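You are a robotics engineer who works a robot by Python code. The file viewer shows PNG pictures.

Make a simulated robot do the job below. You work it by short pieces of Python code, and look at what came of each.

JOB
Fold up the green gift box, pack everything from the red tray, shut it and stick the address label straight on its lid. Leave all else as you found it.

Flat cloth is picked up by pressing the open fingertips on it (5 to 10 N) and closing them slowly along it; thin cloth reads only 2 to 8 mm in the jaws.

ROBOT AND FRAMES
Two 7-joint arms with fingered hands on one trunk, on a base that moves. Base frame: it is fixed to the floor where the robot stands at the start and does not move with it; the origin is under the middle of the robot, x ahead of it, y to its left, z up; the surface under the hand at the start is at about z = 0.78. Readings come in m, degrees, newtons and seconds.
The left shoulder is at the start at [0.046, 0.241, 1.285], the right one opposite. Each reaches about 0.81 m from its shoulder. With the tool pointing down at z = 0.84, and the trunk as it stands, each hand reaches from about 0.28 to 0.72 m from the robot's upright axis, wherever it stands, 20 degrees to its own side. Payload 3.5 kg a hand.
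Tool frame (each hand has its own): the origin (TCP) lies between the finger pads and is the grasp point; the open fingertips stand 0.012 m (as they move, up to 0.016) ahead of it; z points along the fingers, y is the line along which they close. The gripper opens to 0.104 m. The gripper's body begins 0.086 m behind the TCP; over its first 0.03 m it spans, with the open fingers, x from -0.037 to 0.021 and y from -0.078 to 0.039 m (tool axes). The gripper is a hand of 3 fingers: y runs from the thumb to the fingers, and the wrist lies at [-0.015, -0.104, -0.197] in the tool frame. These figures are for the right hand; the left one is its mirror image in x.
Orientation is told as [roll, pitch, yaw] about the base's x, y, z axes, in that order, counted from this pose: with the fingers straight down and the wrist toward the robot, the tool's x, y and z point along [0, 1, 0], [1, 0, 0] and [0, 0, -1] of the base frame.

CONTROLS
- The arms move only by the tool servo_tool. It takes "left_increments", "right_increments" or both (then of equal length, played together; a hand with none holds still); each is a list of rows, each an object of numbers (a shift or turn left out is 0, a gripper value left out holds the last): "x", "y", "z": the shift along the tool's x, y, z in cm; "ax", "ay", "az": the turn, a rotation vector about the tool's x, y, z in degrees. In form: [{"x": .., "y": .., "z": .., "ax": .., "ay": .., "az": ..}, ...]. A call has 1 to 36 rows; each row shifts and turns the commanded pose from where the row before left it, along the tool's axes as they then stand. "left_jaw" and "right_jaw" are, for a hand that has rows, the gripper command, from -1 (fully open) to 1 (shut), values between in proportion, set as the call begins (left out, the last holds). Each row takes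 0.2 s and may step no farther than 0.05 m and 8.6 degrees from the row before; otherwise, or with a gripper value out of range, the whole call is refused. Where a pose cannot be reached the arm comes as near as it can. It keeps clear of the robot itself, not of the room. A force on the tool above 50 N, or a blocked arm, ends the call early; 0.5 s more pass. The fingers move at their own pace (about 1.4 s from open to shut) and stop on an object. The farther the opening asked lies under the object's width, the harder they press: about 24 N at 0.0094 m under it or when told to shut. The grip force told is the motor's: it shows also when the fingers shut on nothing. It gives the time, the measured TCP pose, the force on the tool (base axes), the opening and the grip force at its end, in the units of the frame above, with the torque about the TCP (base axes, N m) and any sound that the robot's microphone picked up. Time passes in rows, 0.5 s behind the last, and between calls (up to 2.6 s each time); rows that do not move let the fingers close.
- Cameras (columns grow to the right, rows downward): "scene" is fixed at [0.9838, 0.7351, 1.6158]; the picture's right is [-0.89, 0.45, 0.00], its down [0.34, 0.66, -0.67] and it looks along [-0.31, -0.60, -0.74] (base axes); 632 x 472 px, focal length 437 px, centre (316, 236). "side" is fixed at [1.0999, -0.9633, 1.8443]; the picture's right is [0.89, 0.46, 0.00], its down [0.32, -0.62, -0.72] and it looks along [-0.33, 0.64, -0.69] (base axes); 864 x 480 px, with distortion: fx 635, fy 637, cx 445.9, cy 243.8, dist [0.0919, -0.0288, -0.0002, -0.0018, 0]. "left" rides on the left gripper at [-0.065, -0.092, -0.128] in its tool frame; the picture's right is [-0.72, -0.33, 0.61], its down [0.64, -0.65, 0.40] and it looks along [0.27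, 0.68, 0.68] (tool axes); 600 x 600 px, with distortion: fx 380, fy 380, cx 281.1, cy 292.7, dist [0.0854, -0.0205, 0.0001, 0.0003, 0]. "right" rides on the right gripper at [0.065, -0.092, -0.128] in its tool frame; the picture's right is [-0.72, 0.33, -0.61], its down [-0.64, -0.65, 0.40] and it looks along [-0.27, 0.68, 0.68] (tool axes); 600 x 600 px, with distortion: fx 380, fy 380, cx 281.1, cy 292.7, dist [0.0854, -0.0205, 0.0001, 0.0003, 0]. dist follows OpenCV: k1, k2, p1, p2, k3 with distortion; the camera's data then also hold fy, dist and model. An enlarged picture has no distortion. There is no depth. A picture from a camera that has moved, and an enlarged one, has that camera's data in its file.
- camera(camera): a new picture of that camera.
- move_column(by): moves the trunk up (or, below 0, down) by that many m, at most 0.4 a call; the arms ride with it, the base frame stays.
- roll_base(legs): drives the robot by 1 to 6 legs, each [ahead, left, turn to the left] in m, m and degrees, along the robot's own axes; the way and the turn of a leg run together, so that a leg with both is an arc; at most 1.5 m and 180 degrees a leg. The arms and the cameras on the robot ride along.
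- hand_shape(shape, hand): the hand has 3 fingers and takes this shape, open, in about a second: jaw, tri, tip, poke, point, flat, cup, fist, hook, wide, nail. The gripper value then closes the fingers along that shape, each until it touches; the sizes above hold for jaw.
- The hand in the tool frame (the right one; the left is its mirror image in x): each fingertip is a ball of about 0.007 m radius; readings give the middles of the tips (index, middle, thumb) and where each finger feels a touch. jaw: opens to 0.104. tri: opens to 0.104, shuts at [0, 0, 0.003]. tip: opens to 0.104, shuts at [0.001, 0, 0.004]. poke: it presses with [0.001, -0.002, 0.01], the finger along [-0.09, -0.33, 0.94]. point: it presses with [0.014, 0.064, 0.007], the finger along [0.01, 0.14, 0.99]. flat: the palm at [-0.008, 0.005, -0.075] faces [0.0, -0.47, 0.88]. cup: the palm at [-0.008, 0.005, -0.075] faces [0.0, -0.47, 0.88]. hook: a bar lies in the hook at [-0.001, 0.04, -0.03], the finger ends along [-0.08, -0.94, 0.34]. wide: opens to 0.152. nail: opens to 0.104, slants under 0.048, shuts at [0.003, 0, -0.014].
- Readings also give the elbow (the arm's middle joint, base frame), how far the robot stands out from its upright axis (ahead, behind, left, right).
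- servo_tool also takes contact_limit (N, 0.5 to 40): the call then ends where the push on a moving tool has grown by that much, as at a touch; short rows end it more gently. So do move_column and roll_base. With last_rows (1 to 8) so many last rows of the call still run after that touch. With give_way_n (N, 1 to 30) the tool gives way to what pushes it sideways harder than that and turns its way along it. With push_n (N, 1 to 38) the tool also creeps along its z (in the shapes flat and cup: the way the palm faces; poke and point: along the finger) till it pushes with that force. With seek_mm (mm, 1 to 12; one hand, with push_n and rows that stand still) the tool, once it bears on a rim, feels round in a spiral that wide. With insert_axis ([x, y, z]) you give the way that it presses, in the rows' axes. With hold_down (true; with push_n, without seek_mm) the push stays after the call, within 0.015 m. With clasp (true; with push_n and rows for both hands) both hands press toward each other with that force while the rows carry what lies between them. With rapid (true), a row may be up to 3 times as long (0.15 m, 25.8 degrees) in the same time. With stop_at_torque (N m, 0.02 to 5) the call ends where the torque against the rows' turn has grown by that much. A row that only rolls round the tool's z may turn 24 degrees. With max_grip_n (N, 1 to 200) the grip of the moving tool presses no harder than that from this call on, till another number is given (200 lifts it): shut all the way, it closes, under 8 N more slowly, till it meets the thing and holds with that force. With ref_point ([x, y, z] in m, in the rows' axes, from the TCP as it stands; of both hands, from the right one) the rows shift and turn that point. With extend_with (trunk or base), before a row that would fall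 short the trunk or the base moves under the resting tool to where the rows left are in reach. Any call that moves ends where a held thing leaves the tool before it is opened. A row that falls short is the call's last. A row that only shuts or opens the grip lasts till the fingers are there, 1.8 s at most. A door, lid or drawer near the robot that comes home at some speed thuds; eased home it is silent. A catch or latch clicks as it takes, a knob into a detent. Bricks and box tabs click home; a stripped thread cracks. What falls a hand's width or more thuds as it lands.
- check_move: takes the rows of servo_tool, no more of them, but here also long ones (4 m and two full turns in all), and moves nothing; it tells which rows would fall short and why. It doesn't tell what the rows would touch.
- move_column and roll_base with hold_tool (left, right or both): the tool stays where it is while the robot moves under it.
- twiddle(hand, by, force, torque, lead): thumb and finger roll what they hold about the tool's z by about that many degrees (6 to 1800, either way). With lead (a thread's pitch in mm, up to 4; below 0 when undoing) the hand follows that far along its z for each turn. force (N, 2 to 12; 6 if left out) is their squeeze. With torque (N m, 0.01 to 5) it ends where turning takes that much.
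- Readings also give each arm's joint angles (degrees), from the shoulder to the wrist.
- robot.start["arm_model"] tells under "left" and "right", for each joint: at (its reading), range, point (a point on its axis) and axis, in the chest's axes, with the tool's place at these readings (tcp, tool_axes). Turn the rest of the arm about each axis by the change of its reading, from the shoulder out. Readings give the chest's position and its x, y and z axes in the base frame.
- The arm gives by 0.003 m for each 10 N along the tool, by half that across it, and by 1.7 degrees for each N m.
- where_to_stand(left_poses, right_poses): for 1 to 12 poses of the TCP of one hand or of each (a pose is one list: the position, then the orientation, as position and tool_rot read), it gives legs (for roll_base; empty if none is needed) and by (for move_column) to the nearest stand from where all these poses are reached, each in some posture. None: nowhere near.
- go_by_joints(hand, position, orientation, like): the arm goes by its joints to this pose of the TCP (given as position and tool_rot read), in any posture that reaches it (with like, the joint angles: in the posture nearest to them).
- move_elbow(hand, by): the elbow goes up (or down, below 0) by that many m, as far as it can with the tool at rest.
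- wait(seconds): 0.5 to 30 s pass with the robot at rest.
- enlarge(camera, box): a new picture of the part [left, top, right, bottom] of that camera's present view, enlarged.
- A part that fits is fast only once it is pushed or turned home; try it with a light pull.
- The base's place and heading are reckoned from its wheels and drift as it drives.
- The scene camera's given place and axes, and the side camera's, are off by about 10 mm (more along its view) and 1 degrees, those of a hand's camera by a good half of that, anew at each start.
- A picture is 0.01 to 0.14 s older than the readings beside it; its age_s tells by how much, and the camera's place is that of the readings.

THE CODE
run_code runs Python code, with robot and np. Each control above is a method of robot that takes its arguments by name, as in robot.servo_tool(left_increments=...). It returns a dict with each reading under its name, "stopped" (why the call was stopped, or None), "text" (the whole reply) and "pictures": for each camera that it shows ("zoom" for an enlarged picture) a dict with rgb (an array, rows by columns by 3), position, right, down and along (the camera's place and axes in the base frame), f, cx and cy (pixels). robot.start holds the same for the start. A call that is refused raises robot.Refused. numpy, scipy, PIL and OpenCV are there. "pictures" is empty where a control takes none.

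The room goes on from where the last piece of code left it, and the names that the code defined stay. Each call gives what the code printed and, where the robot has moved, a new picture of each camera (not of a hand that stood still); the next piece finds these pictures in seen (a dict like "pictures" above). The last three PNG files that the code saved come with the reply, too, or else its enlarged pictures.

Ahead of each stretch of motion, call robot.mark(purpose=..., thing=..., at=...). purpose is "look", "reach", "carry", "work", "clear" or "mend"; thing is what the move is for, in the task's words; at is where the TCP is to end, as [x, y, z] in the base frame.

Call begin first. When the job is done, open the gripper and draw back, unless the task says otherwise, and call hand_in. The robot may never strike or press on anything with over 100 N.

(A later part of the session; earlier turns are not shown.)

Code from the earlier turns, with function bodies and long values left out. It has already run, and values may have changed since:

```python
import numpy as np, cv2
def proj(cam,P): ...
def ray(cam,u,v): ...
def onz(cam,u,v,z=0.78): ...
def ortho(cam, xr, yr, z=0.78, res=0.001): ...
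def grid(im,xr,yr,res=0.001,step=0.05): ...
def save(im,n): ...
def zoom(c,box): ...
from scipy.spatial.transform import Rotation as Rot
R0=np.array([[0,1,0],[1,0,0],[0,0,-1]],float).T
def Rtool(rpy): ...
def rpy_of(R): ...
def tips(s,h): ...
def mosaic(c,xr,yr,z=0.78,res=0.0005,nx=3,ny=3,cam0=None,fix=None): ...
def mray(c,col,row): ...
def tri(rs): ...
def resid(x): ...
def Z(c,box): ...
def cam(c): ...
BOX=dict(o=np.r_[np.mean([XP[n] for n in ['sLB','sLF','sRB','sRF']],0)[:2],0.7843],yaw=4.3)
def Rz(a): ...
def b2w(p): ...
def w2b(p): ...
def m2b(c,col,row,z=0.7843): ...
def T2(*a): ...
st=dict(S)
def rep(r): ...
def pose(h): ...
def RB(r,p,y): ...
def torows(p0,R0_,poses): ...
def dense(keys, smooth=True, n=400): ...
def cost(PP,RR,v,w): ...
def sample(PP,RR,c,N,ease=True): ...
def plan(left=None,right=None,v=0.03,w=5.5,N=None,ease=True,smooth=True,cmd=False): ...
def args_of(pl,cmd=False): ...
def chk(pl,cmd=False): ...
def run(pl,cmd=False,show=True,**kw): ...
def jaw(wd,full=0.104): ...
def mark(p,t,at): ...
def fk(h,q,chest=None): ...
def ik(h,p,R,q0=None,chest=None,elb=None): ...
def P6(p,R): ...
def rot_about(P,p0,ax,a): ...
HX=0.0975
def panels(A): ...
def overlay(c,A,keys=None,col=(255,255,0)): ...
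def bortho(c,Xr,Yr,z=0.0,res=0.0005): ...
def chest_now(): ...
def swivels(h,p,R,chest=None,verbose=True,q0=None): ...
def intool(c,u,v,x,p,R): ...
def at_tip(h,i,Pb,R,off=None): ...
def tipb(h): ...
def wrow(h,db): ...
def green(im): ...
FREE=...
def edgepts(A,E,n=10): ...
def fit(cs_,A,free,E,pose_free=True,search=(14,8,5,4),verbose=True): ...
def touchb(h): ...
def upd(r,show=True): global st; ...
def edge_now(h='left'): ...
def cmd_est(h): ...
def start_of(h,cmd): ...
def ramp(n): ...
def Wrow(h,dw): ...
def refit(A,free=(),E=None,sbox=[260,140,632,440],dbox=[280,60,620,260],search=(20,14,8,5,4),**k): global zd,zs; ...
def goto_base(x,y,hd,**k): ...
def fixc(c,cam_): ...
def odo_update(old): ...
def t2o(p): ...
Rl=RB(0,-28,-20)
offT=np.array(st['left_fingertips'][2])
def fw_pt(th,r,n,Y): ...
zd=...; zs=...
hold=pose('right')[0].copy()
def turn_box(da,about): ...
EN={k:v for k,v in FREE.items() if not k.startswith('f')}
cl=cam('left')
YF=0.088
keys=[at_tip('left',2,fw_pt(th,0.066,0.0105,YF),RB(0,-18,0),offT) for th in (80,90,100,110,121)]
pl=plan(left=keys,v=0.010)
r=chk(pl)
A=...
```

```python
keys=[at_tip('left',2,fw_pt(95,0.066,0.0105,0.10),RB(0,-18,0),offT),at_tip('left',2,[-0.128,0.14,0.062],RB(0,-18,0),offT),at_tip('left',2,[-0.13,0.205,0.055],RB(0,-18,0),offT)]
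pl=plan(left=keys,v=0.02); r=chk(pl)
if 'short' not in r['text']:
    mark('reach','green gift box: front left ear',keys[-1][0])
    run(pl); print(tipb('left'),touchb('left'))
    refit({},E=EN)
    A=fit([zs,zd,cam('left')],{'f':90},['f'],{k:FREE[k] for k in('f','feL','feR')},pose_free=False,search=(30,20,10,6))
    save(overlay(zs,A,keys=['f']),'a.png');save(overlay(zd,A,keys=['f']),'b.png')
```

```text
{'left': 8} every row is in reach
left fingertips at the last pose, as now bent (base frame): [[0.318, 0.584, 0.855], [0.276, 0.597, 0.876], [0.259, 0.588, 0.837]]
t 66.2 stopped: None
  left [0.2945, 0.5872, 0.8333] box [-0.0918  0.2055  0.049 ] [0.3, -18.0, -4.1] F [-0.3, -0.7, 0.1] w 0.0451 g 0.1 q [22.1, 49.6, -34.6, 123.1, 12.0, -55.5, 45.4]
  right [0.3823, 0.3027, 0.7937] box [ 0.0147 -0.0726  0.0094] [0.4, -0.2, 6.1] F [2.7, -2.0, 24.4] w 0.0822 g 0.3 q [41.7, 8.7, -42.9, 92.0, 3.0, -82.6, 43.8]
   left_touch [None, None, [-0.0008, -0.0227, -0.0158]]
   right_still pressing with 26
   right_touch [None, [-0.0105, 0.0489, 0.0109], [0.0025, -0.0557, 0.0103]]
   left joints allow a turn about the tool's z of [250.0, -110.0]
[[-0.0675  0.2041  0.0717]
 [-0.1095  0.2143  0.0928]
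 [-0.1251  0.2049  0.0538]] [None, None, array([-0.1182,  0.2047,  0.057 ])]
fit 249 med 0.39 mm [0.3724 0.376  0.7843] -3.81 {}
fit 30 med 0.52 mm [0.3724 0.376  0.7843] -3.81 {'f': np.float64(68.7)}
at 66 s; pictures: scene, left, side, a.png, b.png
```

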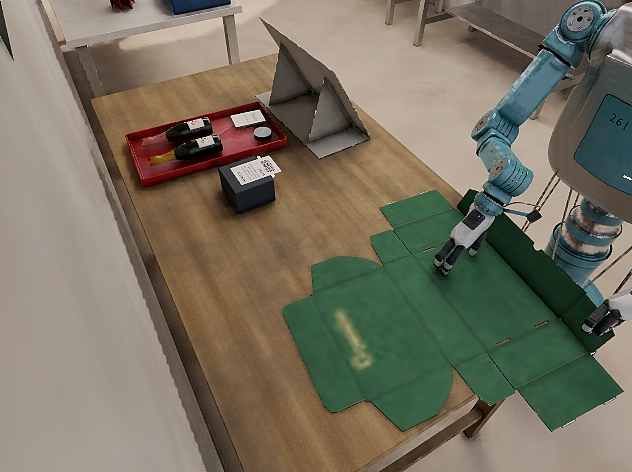

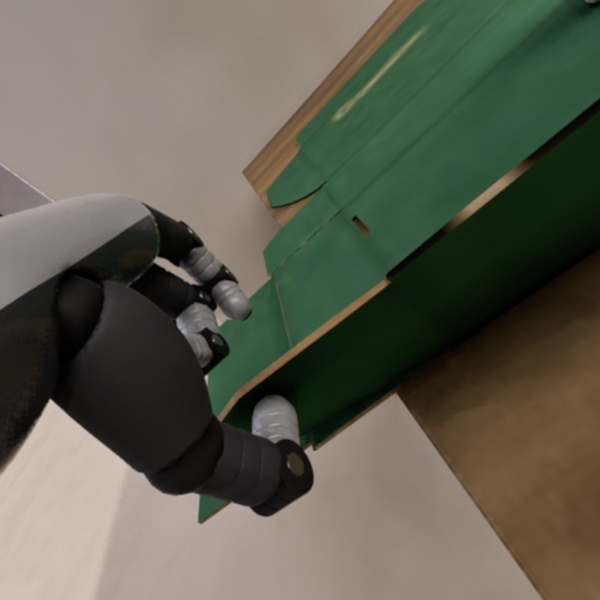

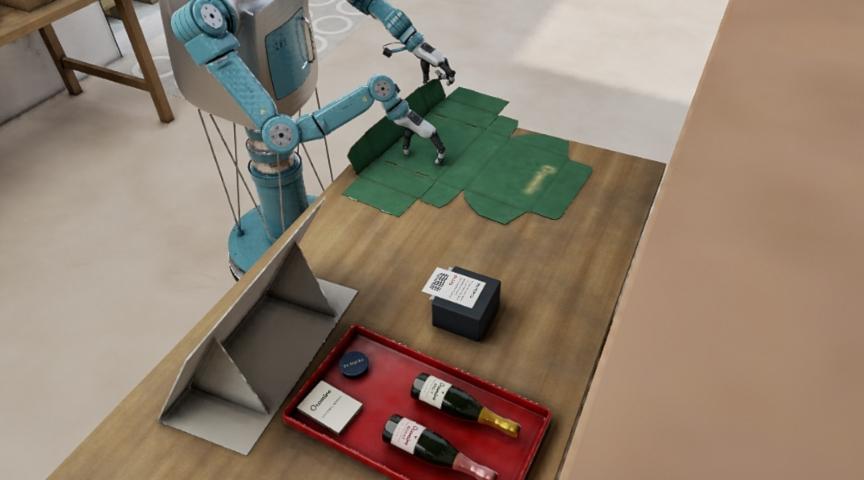

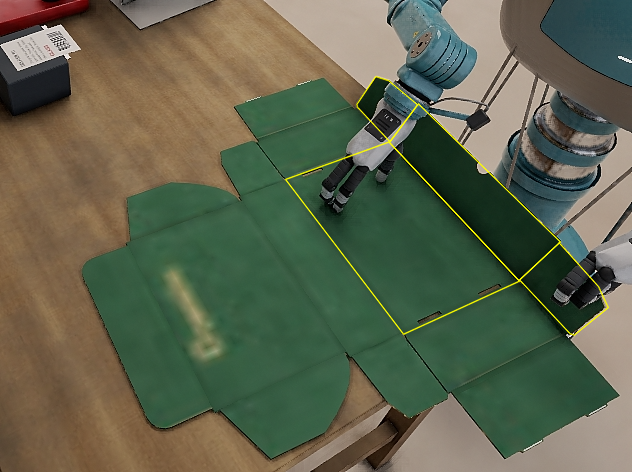

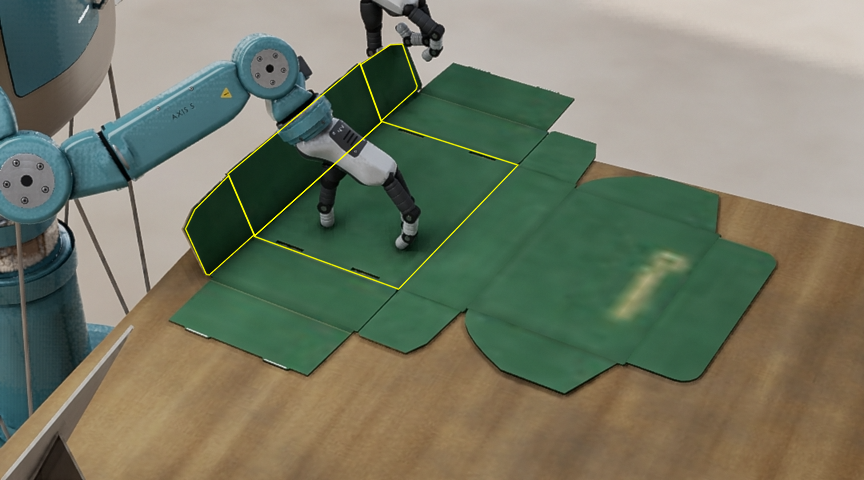

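```python
YF=0.10
pr,_=cmd_est('right')
kl=[at_tip('left',2,[-0.137,0.16,0.053],RB(0,-18,0),offT),at_tip('left',2,fw_pt(64,0.066,0.0105,YF),RB(0,-18,0),offT)]
kr=[(b2w([0.016,-0.074,0.021]),RB(0,0,7)),(b2w([0.03,-0.083,0.021]),RB(0,0,2)),(b2w([0.032,-0.085,0.014]),RB(0,0,0))]
pl=plan(left=kl,right=kr,N=9); r=chk(pl)
if 'short' not in r['text']:
    mark('reach','green gift box: front wall',kl[-1][0])
    run(pl,right_jaw=jaw(0.014)); print(tipb('left'),tipb('right'))
    mark('work','green gift box: hold the floor down',b2w([0.032,-0.085,0.01]))
    r=upd(robot.servo_tool(right_increments=[{}]*5,push_n=25,hold_down=True)); print(tipb('right'))
```

```text
{'left': 9, 'right': 9} every row is in reach
left fingertips at the last pose, as now bent (base frame): [[0.3, 0.48, 0.856], [0.259, 0.493, 0.877], [0.243, 0.484, 0.839]]
right fingertips at the last pose, as now bent (base frame): [[0.445, 0.291, 0.786], [0.444, 0.273, 0.787], [0.347, 0.291, 0.788]]
t 67.6 stopped: stopped in row 5 (right hand): the held thing left the tool; the commanded pose is now the measured one
  left [0.2838, 0.5616, 0.8315] box [-0.1007  0.1793  0.0472] [0.1, -18.0, -4.1] F [0.3, 0.2, -0.1] w 0.0463 g 0.1 q [20.7, 45.8, -35.9, 126.4, 7.3, -60.0, 46.1]
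  right [0.378, 0.3016, 0.7945] box [ 0.0105 -0.0739  0.0102] [-0.3, 0.7, 4.5] F [-0.3, 0.9, -0.7] w 0.0153 g 23.3 q [41.7, 8.0, -42.8, 92.4, 2.2, -85.2, 44.6]
   left joints allow a turn about the tool's z of [270.0, -100.0]
   right joints allow a turn about the tool's z of [90.0, -120.0]
   stopped in row 5 (right hand) the held thing left the tool; the commanded pose is now the measured one
[[-0.0765  0.1779  0.0699]
 [-0.1185  0.1883  0.091 ]
 [-0.1347  0.1785  0.0515]] [[ 0.0168 -0.0681  0.0088]
 [ 0.0216 -0.0831  0.0094]
 [ 0.0098 -0.0729  0.013 ]]
t 69.1 stopped: None
  left [0.2817, 0.5611, 0.832] box [-0.1028  0.1786  0.0477] [0.1, -18.0, -4.1] F [0.5, 0.2, 0.0] w 0.0465 g 0.0 q [20.7, 45.8, -35.9, 126.3, 7.2, -59.8, 46.1]
  right [0.3822, 0.3044, 0.7936] box [ 0.0145 -0.0708  0.0093] [0.3, -0.1, 4.6] F [-1.1, -2.8, 25.9] w 0.015 g 0.1 q [41.6, 7.9, -42.5, 91.6, 2.0, -83.6, 44.7]
   left_mean force [-0.12, 0.2, -0.06]
   right_mean force [-1.42, -2.23, 19.21]
   right_still pressing with 25
   right_touch [[0.0104, 0.0123, 0.0106], [-0.0076, 0.0113, 0.0114], [0.0027, -0.0151, 0.0104]]
   right joints allow a turn about the tool's z of [90.0, -120.0]
[[ 0.0252 -0.063   0.0052]
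 [ 0.0302 -0.0799  0.0068]
 [ 0.0025 -0.0737  0.0071]]
at 69 s; pictures: scene, right, left, side
```

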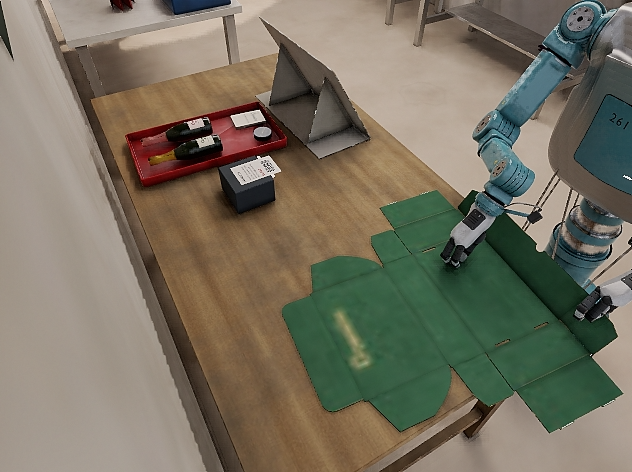

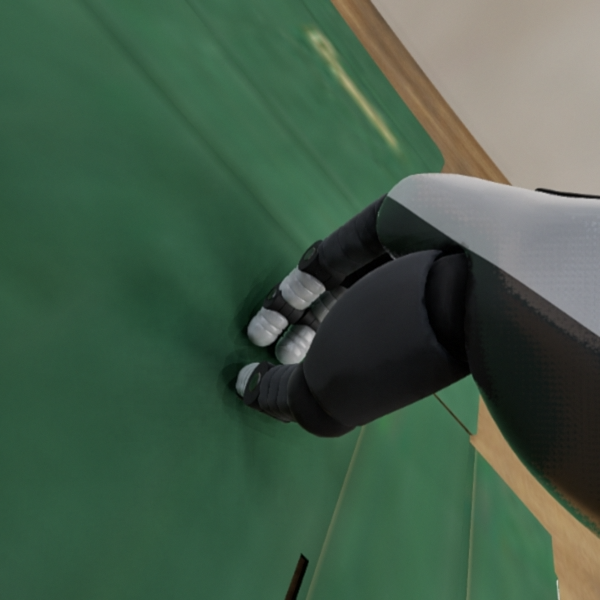

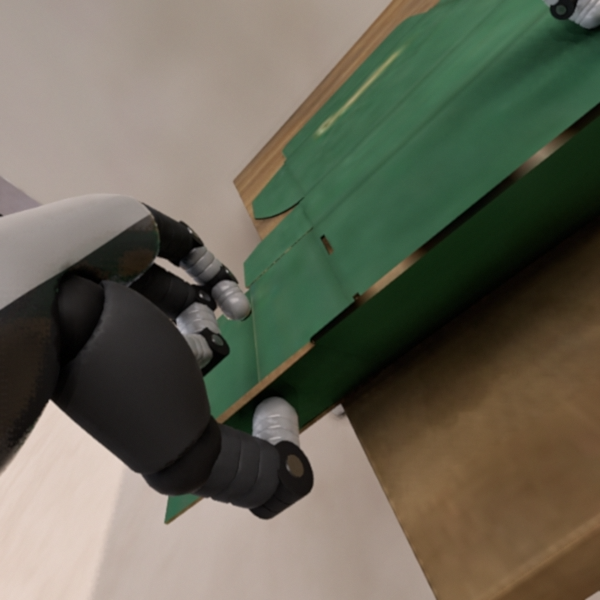

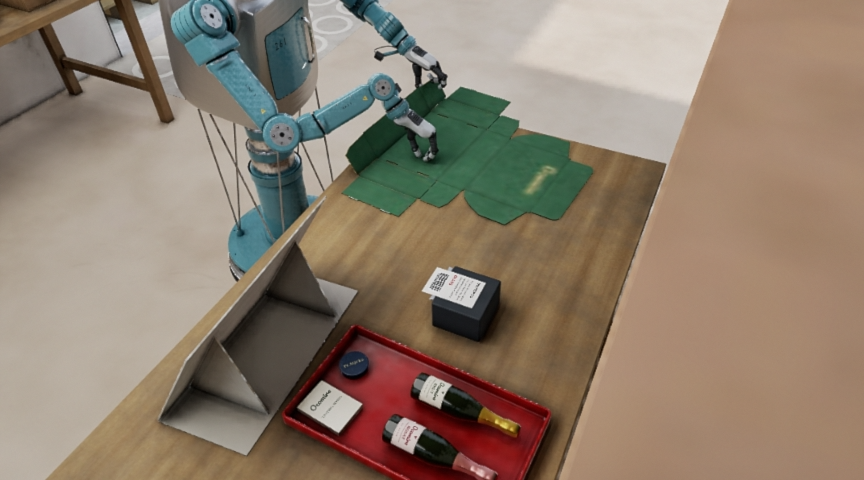

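```python
kl=[at_tip('left',2,fw_pt(60,0.066,0.0105,YF),RB(0,-18,0),offT)]
kr=[(b2w([0.016,-0.072,0.018]),RB(0,0,7)),(b2w([0.032,-0.083,0.018]),RB(0,0,4))]
pl=plan(left=kl,right=kr,N=5,ease=False); r=chk(pl)
mark('mend','green gift box: hold the floor down',kr[-1][0])
r=run(pl,right_jaw=jaw(0.02)); print(tipb('left'),tipb('right'))
```

```text
{'left': 5, 'right': 5} every row is in reach
left fingertips at the last pose, as now bent (base frame): [[0.299, 0.48, 0.854], [0.257, 0.493, 0.875], [0.241, 0.484, 0.836]]
right fingertips at the last pose, as now bent (base frame): [[0.408, 0.294, 0.792], [0.41, 0.277, 0.792], [0.384, 0.287, 0.794]]
t 71.4 stopped: None
  left [0.2765, 0.4822, 0.8321] box [-0.1027  0.0996  0.0478] [0.1, -18.1, -3.6] F [-0.8, 0.1, -0.4] w 0.0465 g 0.1 q [22.6, 31.7, -43.0, 127.7, -4.3, -71.6, 45.6]
  right [0.3963, 0.2872, 0.796] box [ 0.0297 -0.0871  0.0117] [-0.6, 1.3, 0.2] F [0.8, 0.6, -0.4] w 0.0215 g 0.0 q [43.2, 7.4, -40.8, 88.9, 1.3, -85.6, 45.8]
   left joints allow a turn about the tool's z of [290.0, -80.0]
   right joints allow a turn about the tool's z of [80.0, -110.0]
[[-0.0785  0.0984  0.0706]
 [-0.1206  0.1084  0.0915]
 [-0.1367  0.0985  0.052 ]] [[ 0.0453 -0.0802  0.0076]
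 [ 0.0478 -0.0968  0.0074]
 [ 0.012  -0.0878  0.009 ]]
at 71 s; pictures: scene, right, left, side
```

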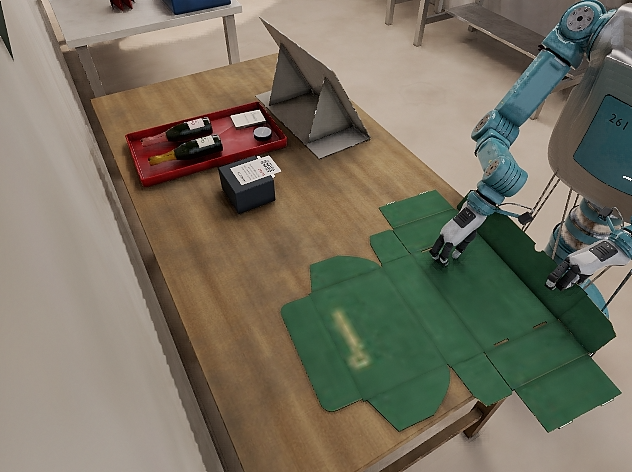

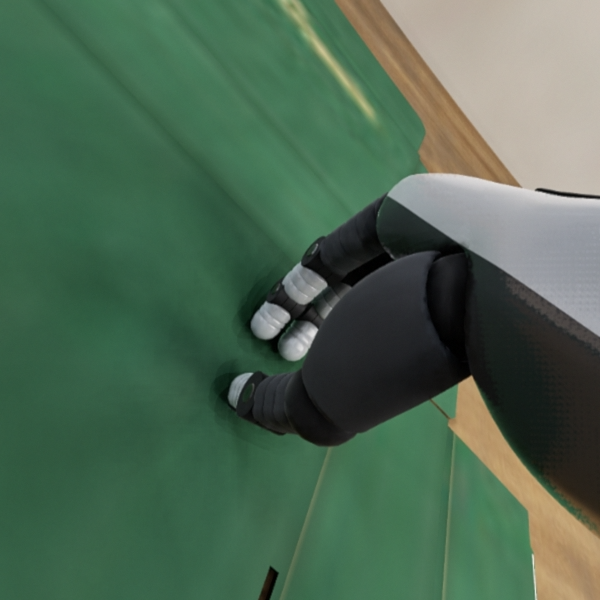

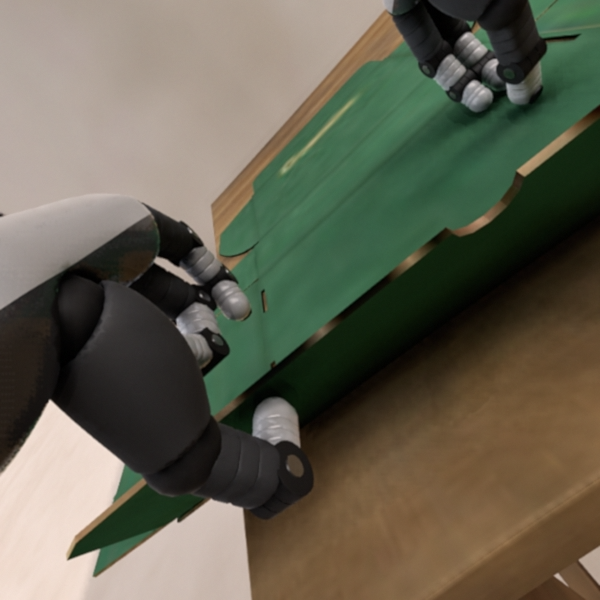

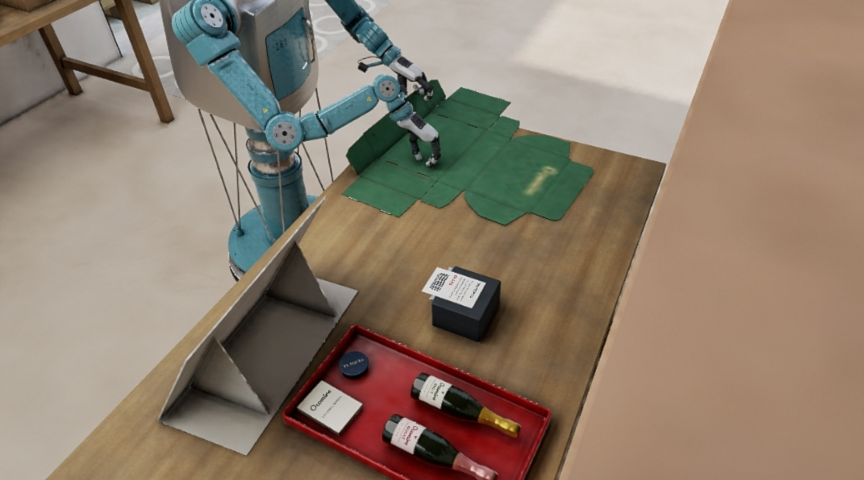

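```python
mark('work','green gift box: hold the floor down',b2w([0.03,-0.087,0.01]))
r=upd(robot.servo_tool(right_increments=[{}]*5,push_n=25,hold_down=True)); print(tipb('right'))
refit({},E=EN)
EF={k:FREE[k] for k in('f','feL','feR')}
A=fit([zs,zd,cam('left')],{'f':61},['f'],EF,pose_free=False)
keys=[at_tip('left',2,fw_pt(th,0.066,0.0105,YF),RB(0,np.interp(th,[60,150],[-18,-10]),0),offT) for th in (70,80,90,100,110,120,130,140,149)]
pl=plan(left=keys,v=0.012); pl['left']+=[pl['left'][-1]]*3
r=chk(pl)
if 'short' not in r['text']:
    mark('work','green gift box: front wall',keys[-1][0])
    run(pl); print(tipb('left'),touchb('left'))
    refit({},E=EN)
    A=fit([zs,zd,cam('left')],{'f':147},['f'],EF,pose_free=False)
    save(overlay(zs,A,keys=['f']),'a.png');save(overlay(zd,A,keys=['f']),'b.png')
```

```text
t 72.9 stopped: None
  left [0.2741, 0.482, 0.8342] box [-0.1051  0.0992  0.0499] [0.1, -18.2, -3.6] F [-0.4, -0.2, 0.8] w 0.0465 g 0.0 q [22.6, 31.8, -43.0, 127.7, -4.2, -71.6, 45.6]
  right [0.3979, 0.2886, 0.7947] box [ 0.0312 -0.0856  0.0104] [0.2, 0.6, 0.1] F [-3.5, -3.0, 25.6] w 0.0206 g 2.0 q [42.9, 7.4, -40.4, 88.3, 1.2, -84.0, 46.0]
   left_mean force [-0.01, -0.13, 0.06]
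   right_mean force [-1.65, -2.16, 19.18]
   right_still pressing with 25
   right_touch [[0.0098, 0.0146, 0.0107], [-0.0067, 0.0124, 0.0114], [0.0035, -0.0208, 0.0115]]
   right joints allow a turn about the tool's z of [80.0, -110.0]
[[ 0.0455 -0.0778  0.0069]
 [ 0.0486 -0.0946  0.0066]
 [ 0.0132 -0.0883  0.0073]]
fit 251 med 0.37 mm [0.3761 0.3759 0.7843] -4.3 {}
fit 30 med 0.66 mm [0.3761 0.3759 0.7843] -4.3 {'f': np.float64(60.0)}
{'left': 12} every row is in reach
left fingertips at the last pose, as now bent (base frame): [[0.398, 0.475, 0.833], [0.36, 0.488, 0.86], [0.338, 0.48, 0.824]]
t 75.6 stopped: None
  left [0.3672, 0.4771, 0.8203] box [-0.0164  0.1002  0.036 ] [-0.2, -9.9, -4.4] F [-8.6, 4.1, 12.1] w 0.0462 g 0.2 q [39.8, 22.6, -42.9, 103.1, 11.2, -70.5, 36.9]
  right [0.3977, 0.2885, 0.7927] box [ 0.0281 -0.0855  0.0084] [0.2, 0.3, 0.3] F [-0.7, -1.2, 23.6] w 0.0209 g 2.5 q [42.8, 7.4, -40.5, 88.3, 1.1, -83.8, 46.0]
   left_mean force [-9.04, 2.89, 11.17]
   left_touch [None, None, [0.0034, -0.0256, -0.0067]]
   right_mean force [-0.62, -1.06, 23.53]
   right_still pressing with 25
   right_touch [[0.0088, 0.016, 0.0114], None, [0.0033, -0.018, 0.0105]]
   left joints allow a turn about the tool's z of [140.0, -150.0]
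[[ 0.0108  0.0991  0.0551]
 [-0.0279  0.1094  0.0818]
 [-0.0496  0.1006  0.045 ]] [None, None, array([-0.0428,  0.1037,  0.0382])]
fit 255 med 0.37 mm [0.3795 0.3764 0.7843] -5.4 {}
fit 42 med 1.19 mm [0.3795 0.3764 0.7843] -5.4 {'f': np.float64(132.1)}
at 76 s; pictures: scene, left, side, a.png, b.png
```

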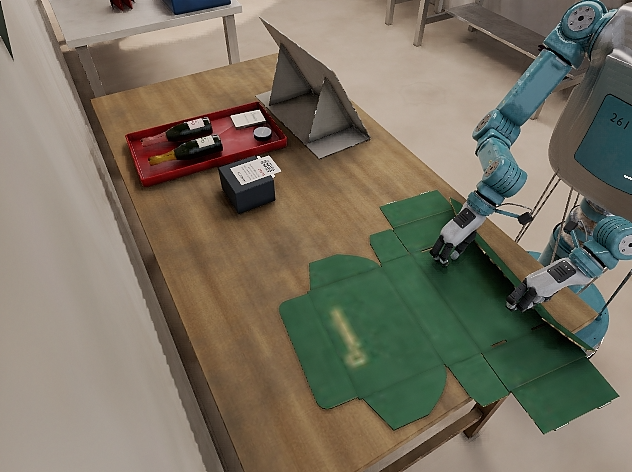

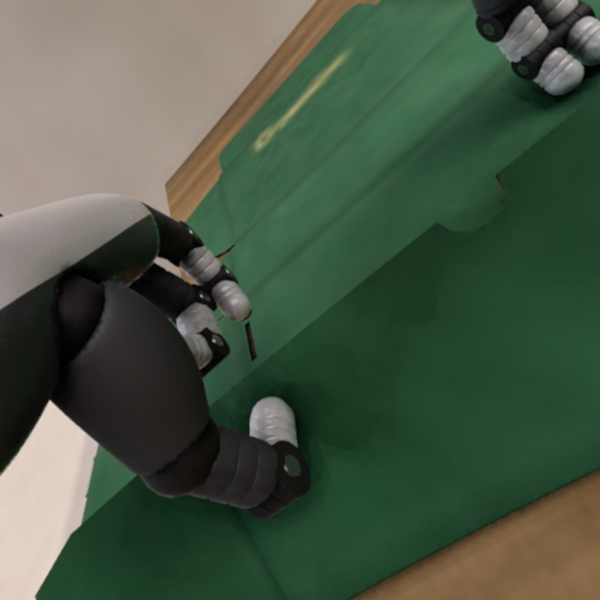

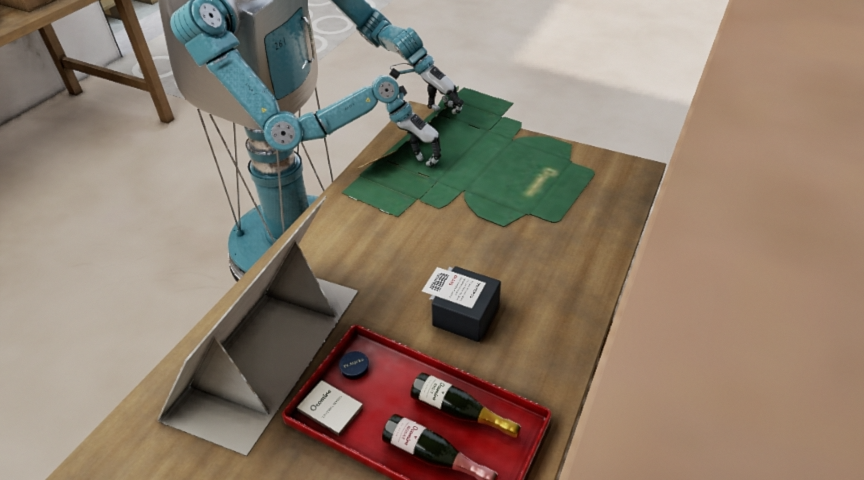

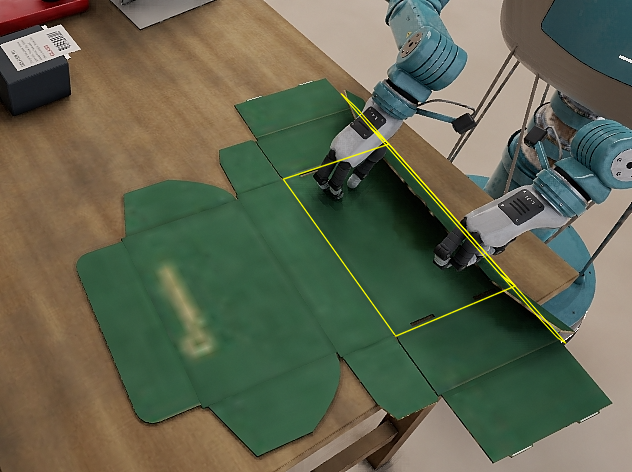

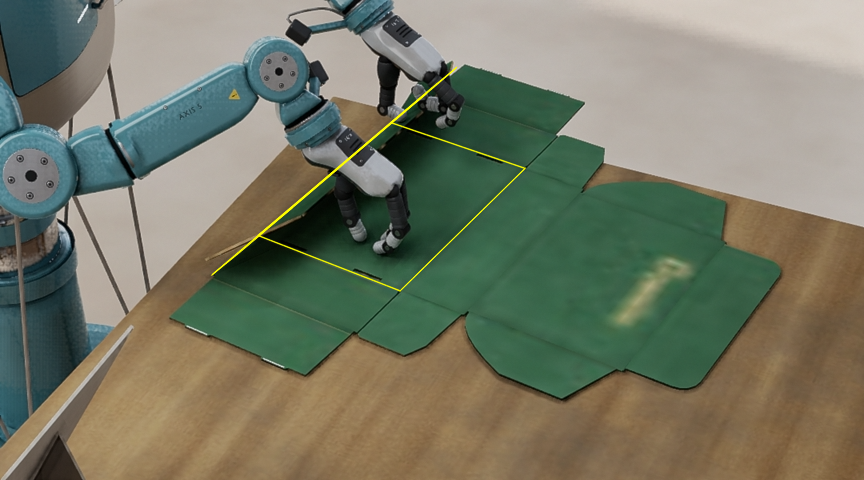

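```python
offO=np.array([0.0003,-0.059,0.002])
keys=[at_tip('left',2,fw_pt(130,0.066,0.012,YF),RB(0,-11,0),offT),at_tip('left',2,fw_pt(105,0.066,0.012,YF+0.005),RB(0,-11,0),offT),at_tip('left',2,fw_pt(80,0.066,0.014,YF+0.02),RB(0,-10,0),offT)]
pl=plan(left=keys,v=0.02); r=chk(pl)
mark('clear','green gift box: front wall',keys[-1][0])
r=run(pl); print(tipb('left'),touchb('left'))
refit({},E=EN)
A=fit([zs,zd,cam('left')],{'f':85},['f'],{'f':[1]},pose_free=False,search=(30,20,10,6))
A=fit([zs,zd,cam('left')],A,['f','feL','feR'],EF,pose_free=False,search=(20,10,6))
save(overlay(zs,A,keys=['f']),'a.png');save(overlay(zd,A,keys=['f']),'b.png')
```

```text
{'left': 5} every row is in reach
left fingertips at the last pose, as now bent (base frame): [[0.331, 0.503, 0.854], [0.293, 0.517, 0.881], [0.271, 0.51, 0.845]]
t 77.8 stopped: None
  left [0.3022, 0.5076, 0.8356] box [-0.0893  0.1233  0.0513] [0.2, -9.6, -5.5] F [-1.5, 0.0, 0.1] w 0.0461 g 0.0 q [32.4, 33.4, -40.6, 120.4, 13.6, -75.0, 39.3]
  right [0.3993, 0.2882, 0.7953] box [ 0.0281 -0.0859  0.011 ] [0.2, 0.6, 0.2] F [-2.5, -1.8, 25.1] w 0.0211 g 2.7 q [43.0, 7.3, -40.5, 88.3, 1.2, -84.1, 45.9]
   left_touch [None, None, [-0.0015, -0.0246, -0.0153]]
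   right_still pressing with 25
   right_touch [[0.0093, 0.0148, 0.011], None, [0.003, -0.0185, 0.011]]
   left joints allow a turn about the tool's z of [220.0, -80.0]
[[-0.0619  0.122   0.0702]
 [-0.1005  0.1322  0.0972]
 [-0.1221  0.1224  0.0612]] [None, None, array([-0.1161,  0.1218,  0.0623])]
fit 255 med 0.36 mm [0.3795 0.3765 0.7843] -5.42 {}
fit 17 med 0.25 mm [0.3795 0.3765 0.7843] -5.42 {'f': np.float64(78.2)}
fit 38 med 0.40 mm [0.3795 0.3765 0.7843] -5.42 {'f': np.float64(78.2), 'feL': np.float64(-0.3), 'feR': np.float64(0.3)}
at 78 s; pictures: scene, left, side, a.png, b.png
```

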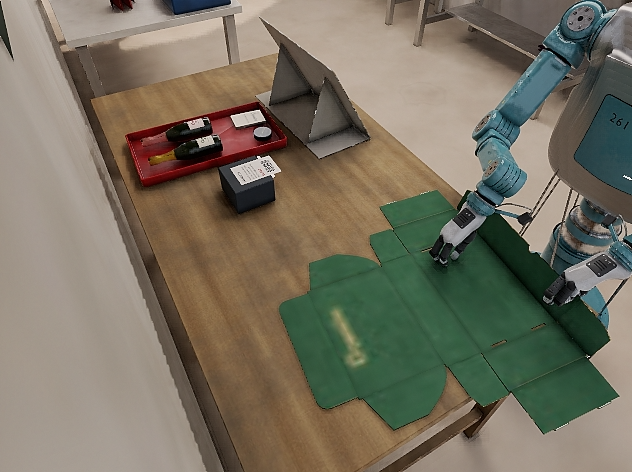

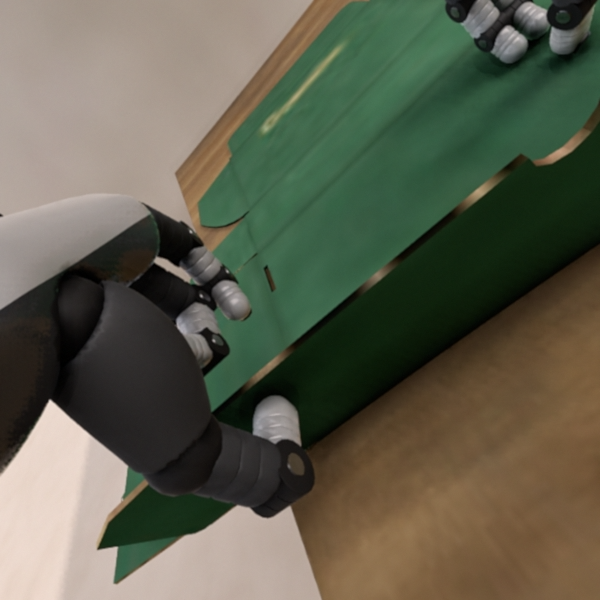

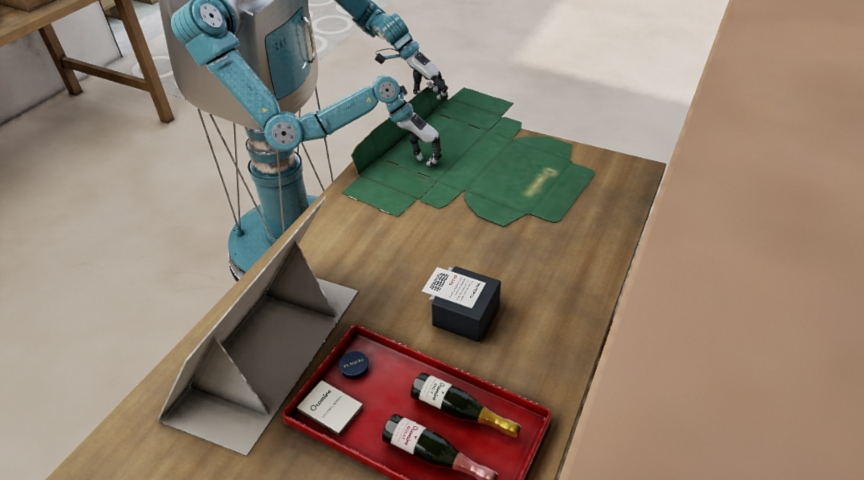

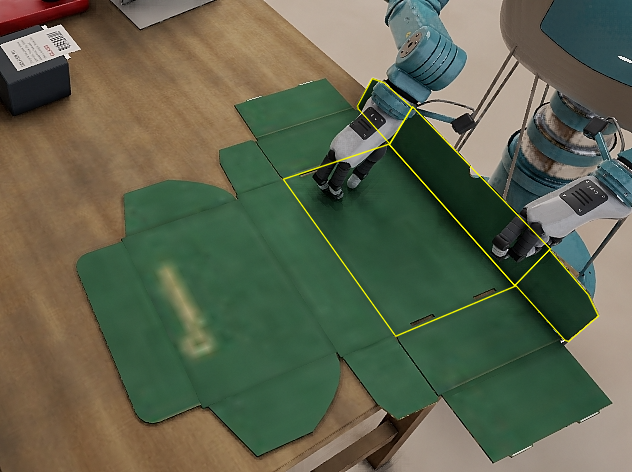

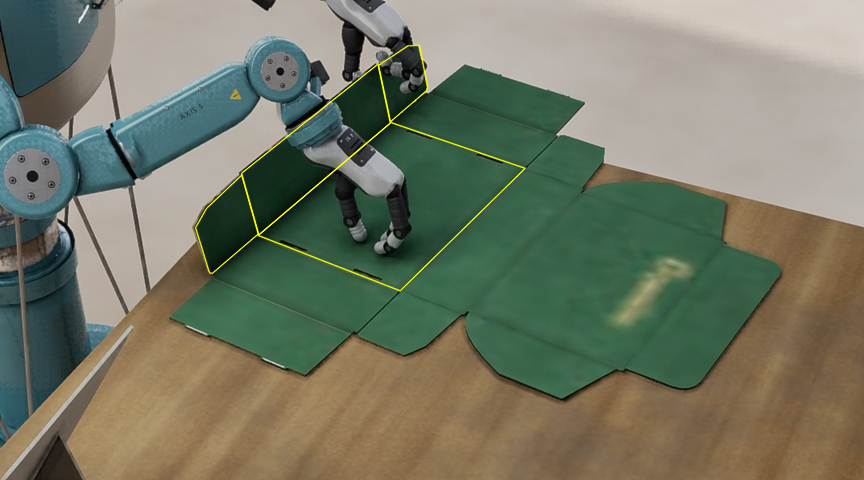

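```python
keys=[at_tip('left',2,[-0.153,0.16,0.054],RB(0,-10,-2),offO),at_tip('left',2,[-0.142,0.208,0.048],RB(0,-10,-5),offO)]
pl=plan(left=keys,N=6); r=chk(pl)
mark('reach','green gift box: front left ear',keys[-1][0])
r=run(pl,left_jaw=-1); print(tipb('left'),touchb('left'))
refit({},E=EN)
A=fit([zs,zd,cam('left')],{'f':72},['f'],{'f':[1]},pose_free=False,search=(30,20,10,6))
A=fit([zs,zd,cam('left')],A,['f','feL','feR'],EF,pose_free=False,search=(20,10,6))
save(overlay(zs,A,keys=['f']),'a.png')
```

```text
{'left': 6} every row is in reach
left fingertips at the last pose, as now bent (base frame): [[0.342, 0.58, 0.863], [0.306, 0.597, 0.89], [0.283, 0.591, 0.854]]
t 79.3 stopped: None
  left [0.3146, 0.5876, 0.8425] box [-0.0845  0.204   0.0582] [0.0, -10.0, -10.4] F [-0.2, 0.2, -0.2] w 0.0948 g 0.0 q [31.6, 46.2, -33.2, 116.2, 30.9, -61.5, 28.6]
  right [0.3993, 0.2882, 0.7953] box [ 0.0281 -0.0861  0.011 ] [0.2, 0.6, 0.2] F [-1.3, -2.4, 26.1] w 0.0211 g 2.6 q [43.0, 7.3, -40.5, 88.3, 1.2, -84.1, 45.9]
   right_still pressing with 25
   right_touch [[0.0083, 0.0146, 0.0112], None, [0.0024, -0.0191, 0.0111]]
   left joints allow a turn about the tool's z of [200.0, -110.0]
[[-0.0306  0.1991  0.0636]
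 [-0.0952  0.214   0.104 ]
 [-0.1427  0.2094  0.0472]] [None, None, None]
fit 256 med 0.40 mm [0.3795 0.3765 0.7843] -5.41 {}
fit 13 med 0.37 mm [0.3795 0.3765 0.7843] -5.41 {'f': np.float64(74.5)}
fit 32 med 0.43 mm [0.3795 0.3765 0.7843] -5.41 {'f': np.float64(74.4), 'feL': np.float64(0.1), 'feR': np.float64(0.3)}
at 81 s; pictures: scene, left, side, a.png
```

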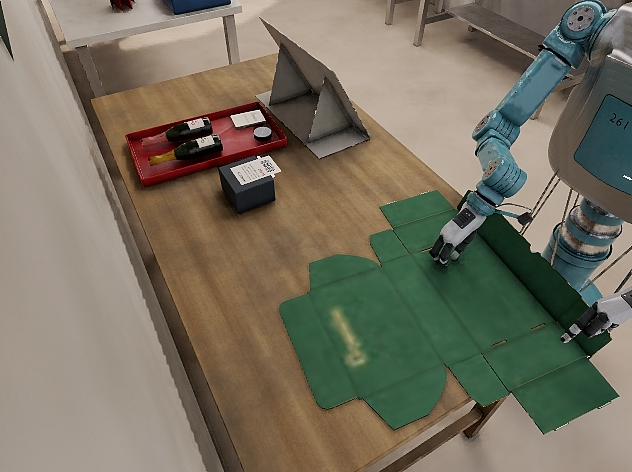

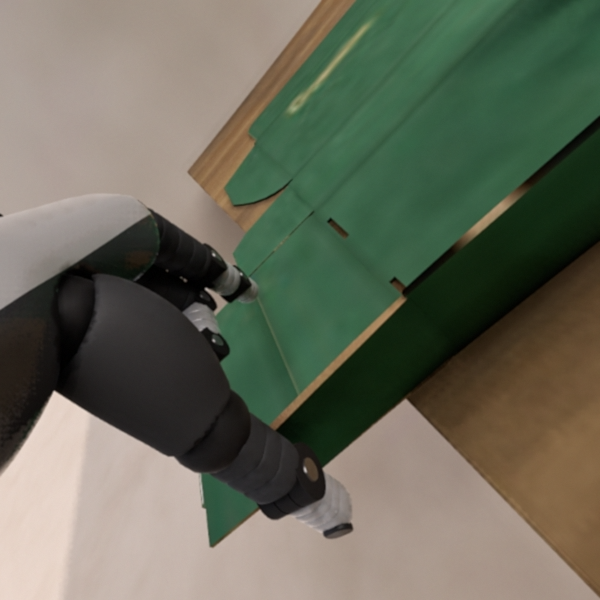

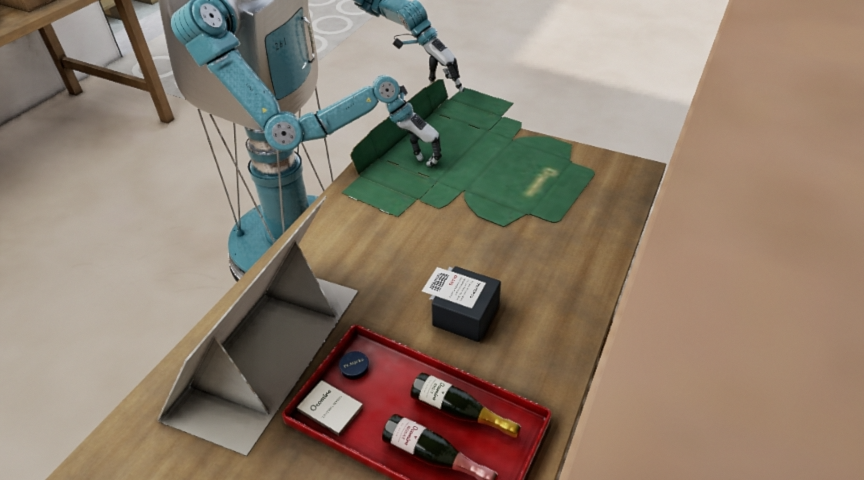

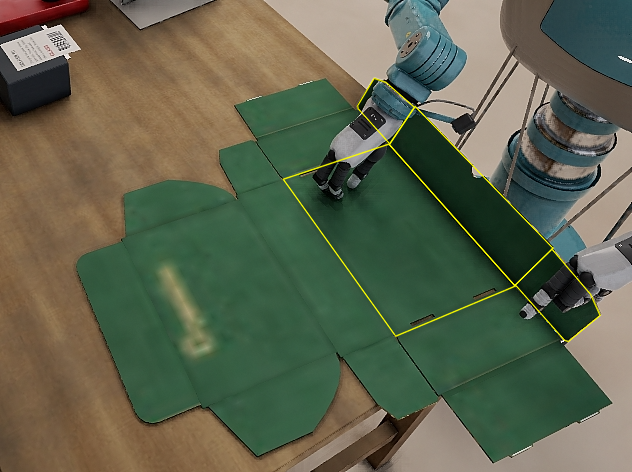

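```python
def Ry(a): return Rot.from_euler('y',a,degrees=True).as_matrix()
def Rx(a): return Rot.from_euler('x',a,degrees=True).as_matrix()
def ear_pt(sx,s,th,ph,a,b,d):
    t,p=np.radians([th,ph]); u=np.array([sx*np.cos(t),0,np.sin(t)]); w=np.array([-sx*np.sin(t),0,np.cos(t)]); y=np.array([0,s,0.])
    return np.array([sx*HX,s*0.14,0])+a*u+b*(np.cos(p)*y+np.sin(p)*w)+d*(-np.cos(p)*w+np.sin(p)*y)
keys=[]
for ph in (0,15,30,45,60,75,90,105,120,135,150):
    th=np.interp(ph,[0,30,60,90,150],[76,80,80,74,67])
    R=Rz(BOX['yaw'])@Ry(-12)@Rz(np.interp(ph,[0,150],[-5,-40]))@R0
    keys.append(at_tip('left',2,ear_pt(-1,1,th,ph,0.048,0.066,0.013),R,offO))
pl=plan(left=keys,v=0.016); pl['left']+=[pl['left'][-1]]*3
r=chk(pl)
if 'short' not in r['text']:
    mark('work','green gift box: front left ear',keys[-1][0])
    run(pl); print(tipb('left'),touchb('left'))
    refit({},E=EN)
    A=fit([zs,zd,cam('left')],{'f':68},['f'],{'f':[1],'feR':[2,3,4]},pose_free=False,search=(30,20,10,6)); A['feL']=148
    save(overlay(zs,A,keys=['f']),'a.png');save(overlay(cam('left'),A,keys=['f']),'b.png')
```

```text
{'left': 17} every row is in reach
left fingertips at the last pose, as now bent (base frame): [[0.391, 0.39, 0.863], [0.348, 0.439, 0.905], [0.313, 0.471, 0.848]]
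t 86.8 stopped: None
  left [0.3516, 0.4307, 0.8572] box [-0.0329  0.0513  0.0729] [7.6, -9.2, -46.1] F [0.4, 0.8, 0.0] w 0.0898 g 0.0 q [50.9, 28.8, -50.0, 103.2, 43.6, -61.1, -0.7]
  right [0.3993, 0.2883, 0.7953] box [ 0.028  -0.0859  0.011 ] [0.2, 0.6, 0.2] F [-2.6, -2.5, 25.8] w 0.0211 g 2.9 q [43.0, 7.3, -40.5, 88.3, 1.2, -84.1, 45.9]
   left_mean force [0.08, 0.87, 0.19]
   left_touch [None, None, [-0.0088, -0.0573, 0.0026]]
   right_mean force [-2.29, -1.77, 25.78]
   right_still pressing with 25
   right_touch [[0.0086, 0.0154, 0.0114], None, [0.0035, -0.0197, 0.0107]]
   left joints allow a turn about the tool's z of [170.0, -70.0]
[[ 0.0085  0.0162  0.0775]
 [-0.0395  0.0606  0.1196]
 [-0.0748  0.0855  0.0625]] [None, None, array([-0.0808,  0.0815,  0.06  ])]
fit 256 med 0.39 mm [0.3795 0.3765 0.7843] -5.42 {}
fit 23 med 0.41 mm [0.3795 0.3765 0.7843] -5.42 {'f': np.float64(70.2)}
at 89 s; pictures: scene, left, side, a.png, b.png
```

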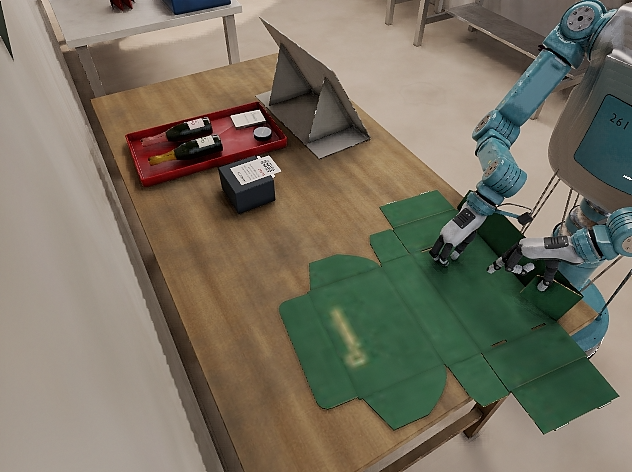

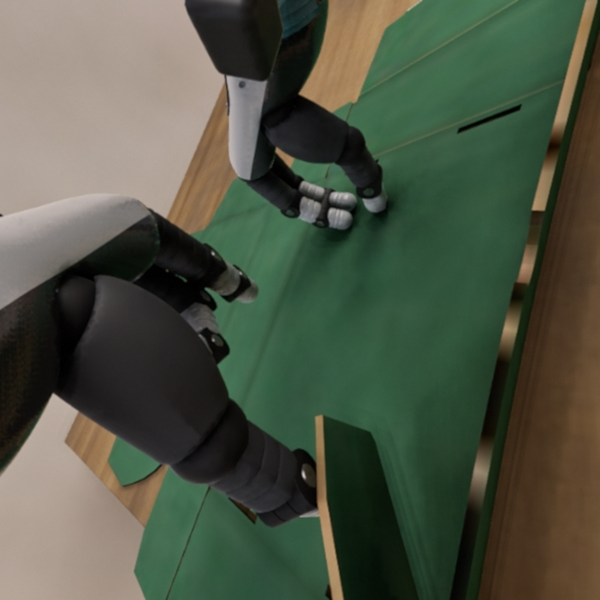

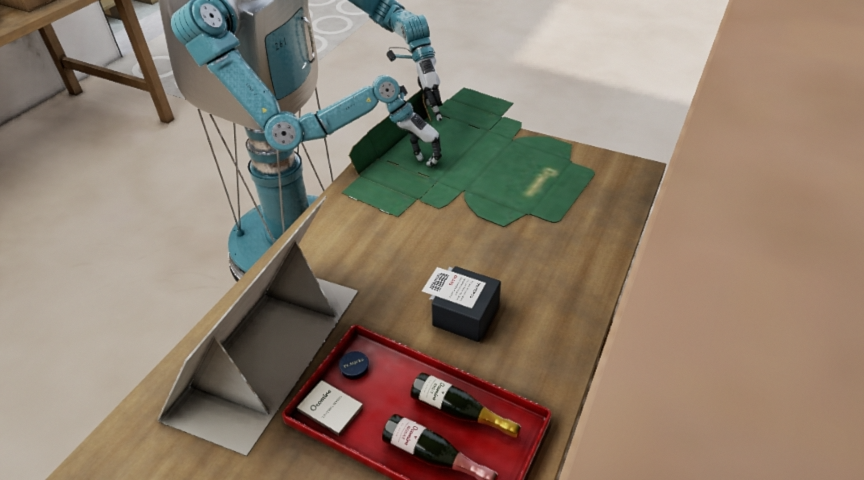

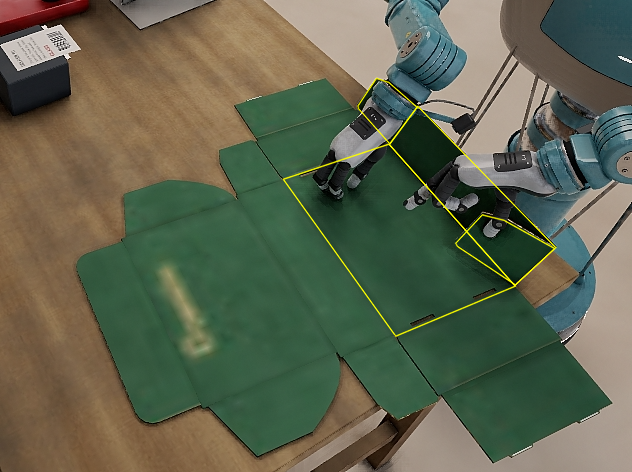

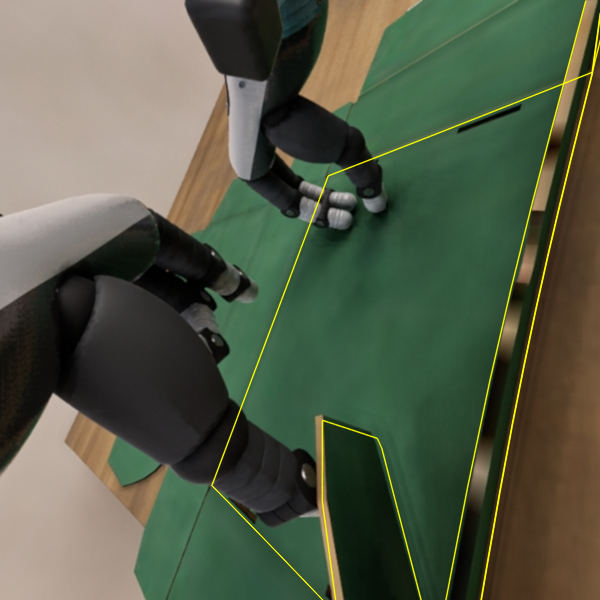

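```python
def chest_at(x,y,hd,col=-0.12):
    f=np.interp(-col,[0,0.12,0.38],[0.0255,0.058,0.135]); z=1.2875+col*1.01; pt=np.interp(-col,[0,0.12,0.38],[4.1,9.2,20.5])
    return (np.array([x,y,0])+Rz(hd)@np.array([f,0,z]),Rz(hd)@Ry(pt))
def feas(h,p,R,chest):
    o=swivels(h,p,R,chest,verbose=False); ok=[s for s,e,q,el in o if e<1.5]
    return ('%d-%d'%(ok[0],ok[-1]) if ok else 'NO(%.0f)'%min(e for s,e,q,el in o))
PL=dict(B1=at_tip('left',2,[0.133,0.245,-0.0155],RB(0,-28,-80),offT),B2=at_tip('left',2,[0.135,0.151,0.072],RB(0,-18,-85),offT),B3=at_tip('left',2,[0.135,0.086,0.05],RB(0,-10,-85),offT),
 B4=(b2w([0.14,0.155,0.06]),RB(0,0,-88)),B5=(b2w([0.025,0.135,0.045]),RB(0,0,-100)),S0=at_tip('left',2,[0,0.32,-0.015],RB(0,-28,-90),offT),S0f=(b2w([0,0.32,-0.07]),RB(0,-62,-90)),S1=(b2w([0,0.115,0.07]),RB(0,-25,-90)),S2=(b2w([0,0.137,0.045]),RB(0,5,-90)))
PR=dict(hold=pose('right'),peg=(b2w([0.085,-0.21,0.055]),RB(25,0,0)),peg2=(b2w([0.02,-0.085,0.055]),RB(0,0,0)),pin=(b2w([0.03,-0.16,0.05]),RB(0,0,100)),pin2=(b2w([0.035,-0.11,0.05]),RB(0,0,62)))
for X,Y,dh in [(-0.42,0.03,0),(-0.38,0.03,0),(-0.40,0.08,-8)]:
    b=b2w([X,Y,0]); ch=chest_at(b[0],b[1],BOX['yaw']+dh); print(X,Y,dh,b.round(3))
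    print('  L',{k:feas('left',*v,ch) for k,v in PL.items()}); print('  R',{k:feas('right',*v,ch) for k,v in PR.items()})
```

```text
-0.42 0.03 0 [-0.036  0.446  0.784]
  L {'B1': '0-105', 'B2': '0-105', 'B3': '0-120', 'B4': '0-120', 'B5': '15-120', 'S0': '15-105', 'S0f': 'NO(34)', 'S1': '0-105', 'S2': '15-120'}
  R {'hold': '0-120', 'peg': '0-120', 'peg2': '0-120', 'pin': '15-120', 'pin2': '0-120'}
-0.38 0.03 0 [0.004 0.442 0.784]
  L {'B1': '0-105', 'B2': '0-105', 'B3': '0-120', 'B4': '0-120', 'B5': '15-120', 'S0': '15-120', 'S0f': 'NO(20)', 'S1': '0-105', 'S2': '15-120'}
  R {'hold': '0-120', 'peg': '0-120', 'peg2': '0-120', 'pin': '15-120', 'pin2': '0-120'}
-0.4 0.08 -8 [-0.011  0.494  0.784]
  L {'B1': '0-105', 'B2': '0-105', 'B3': '0-120', 'B4': '0-120', 'B5': '0-120', 'S0': '15-120', 'S0f': 'NO(5)', 'S1': '0-105', 'S2': '0-120'}
  R {'hold': '0-120', 'peg': '0-120', 'peg2': '0-120', 'pin': '30-120', 'pin2': '0-120'}
at 89 s; pictures: none, as the robot has not moved
```

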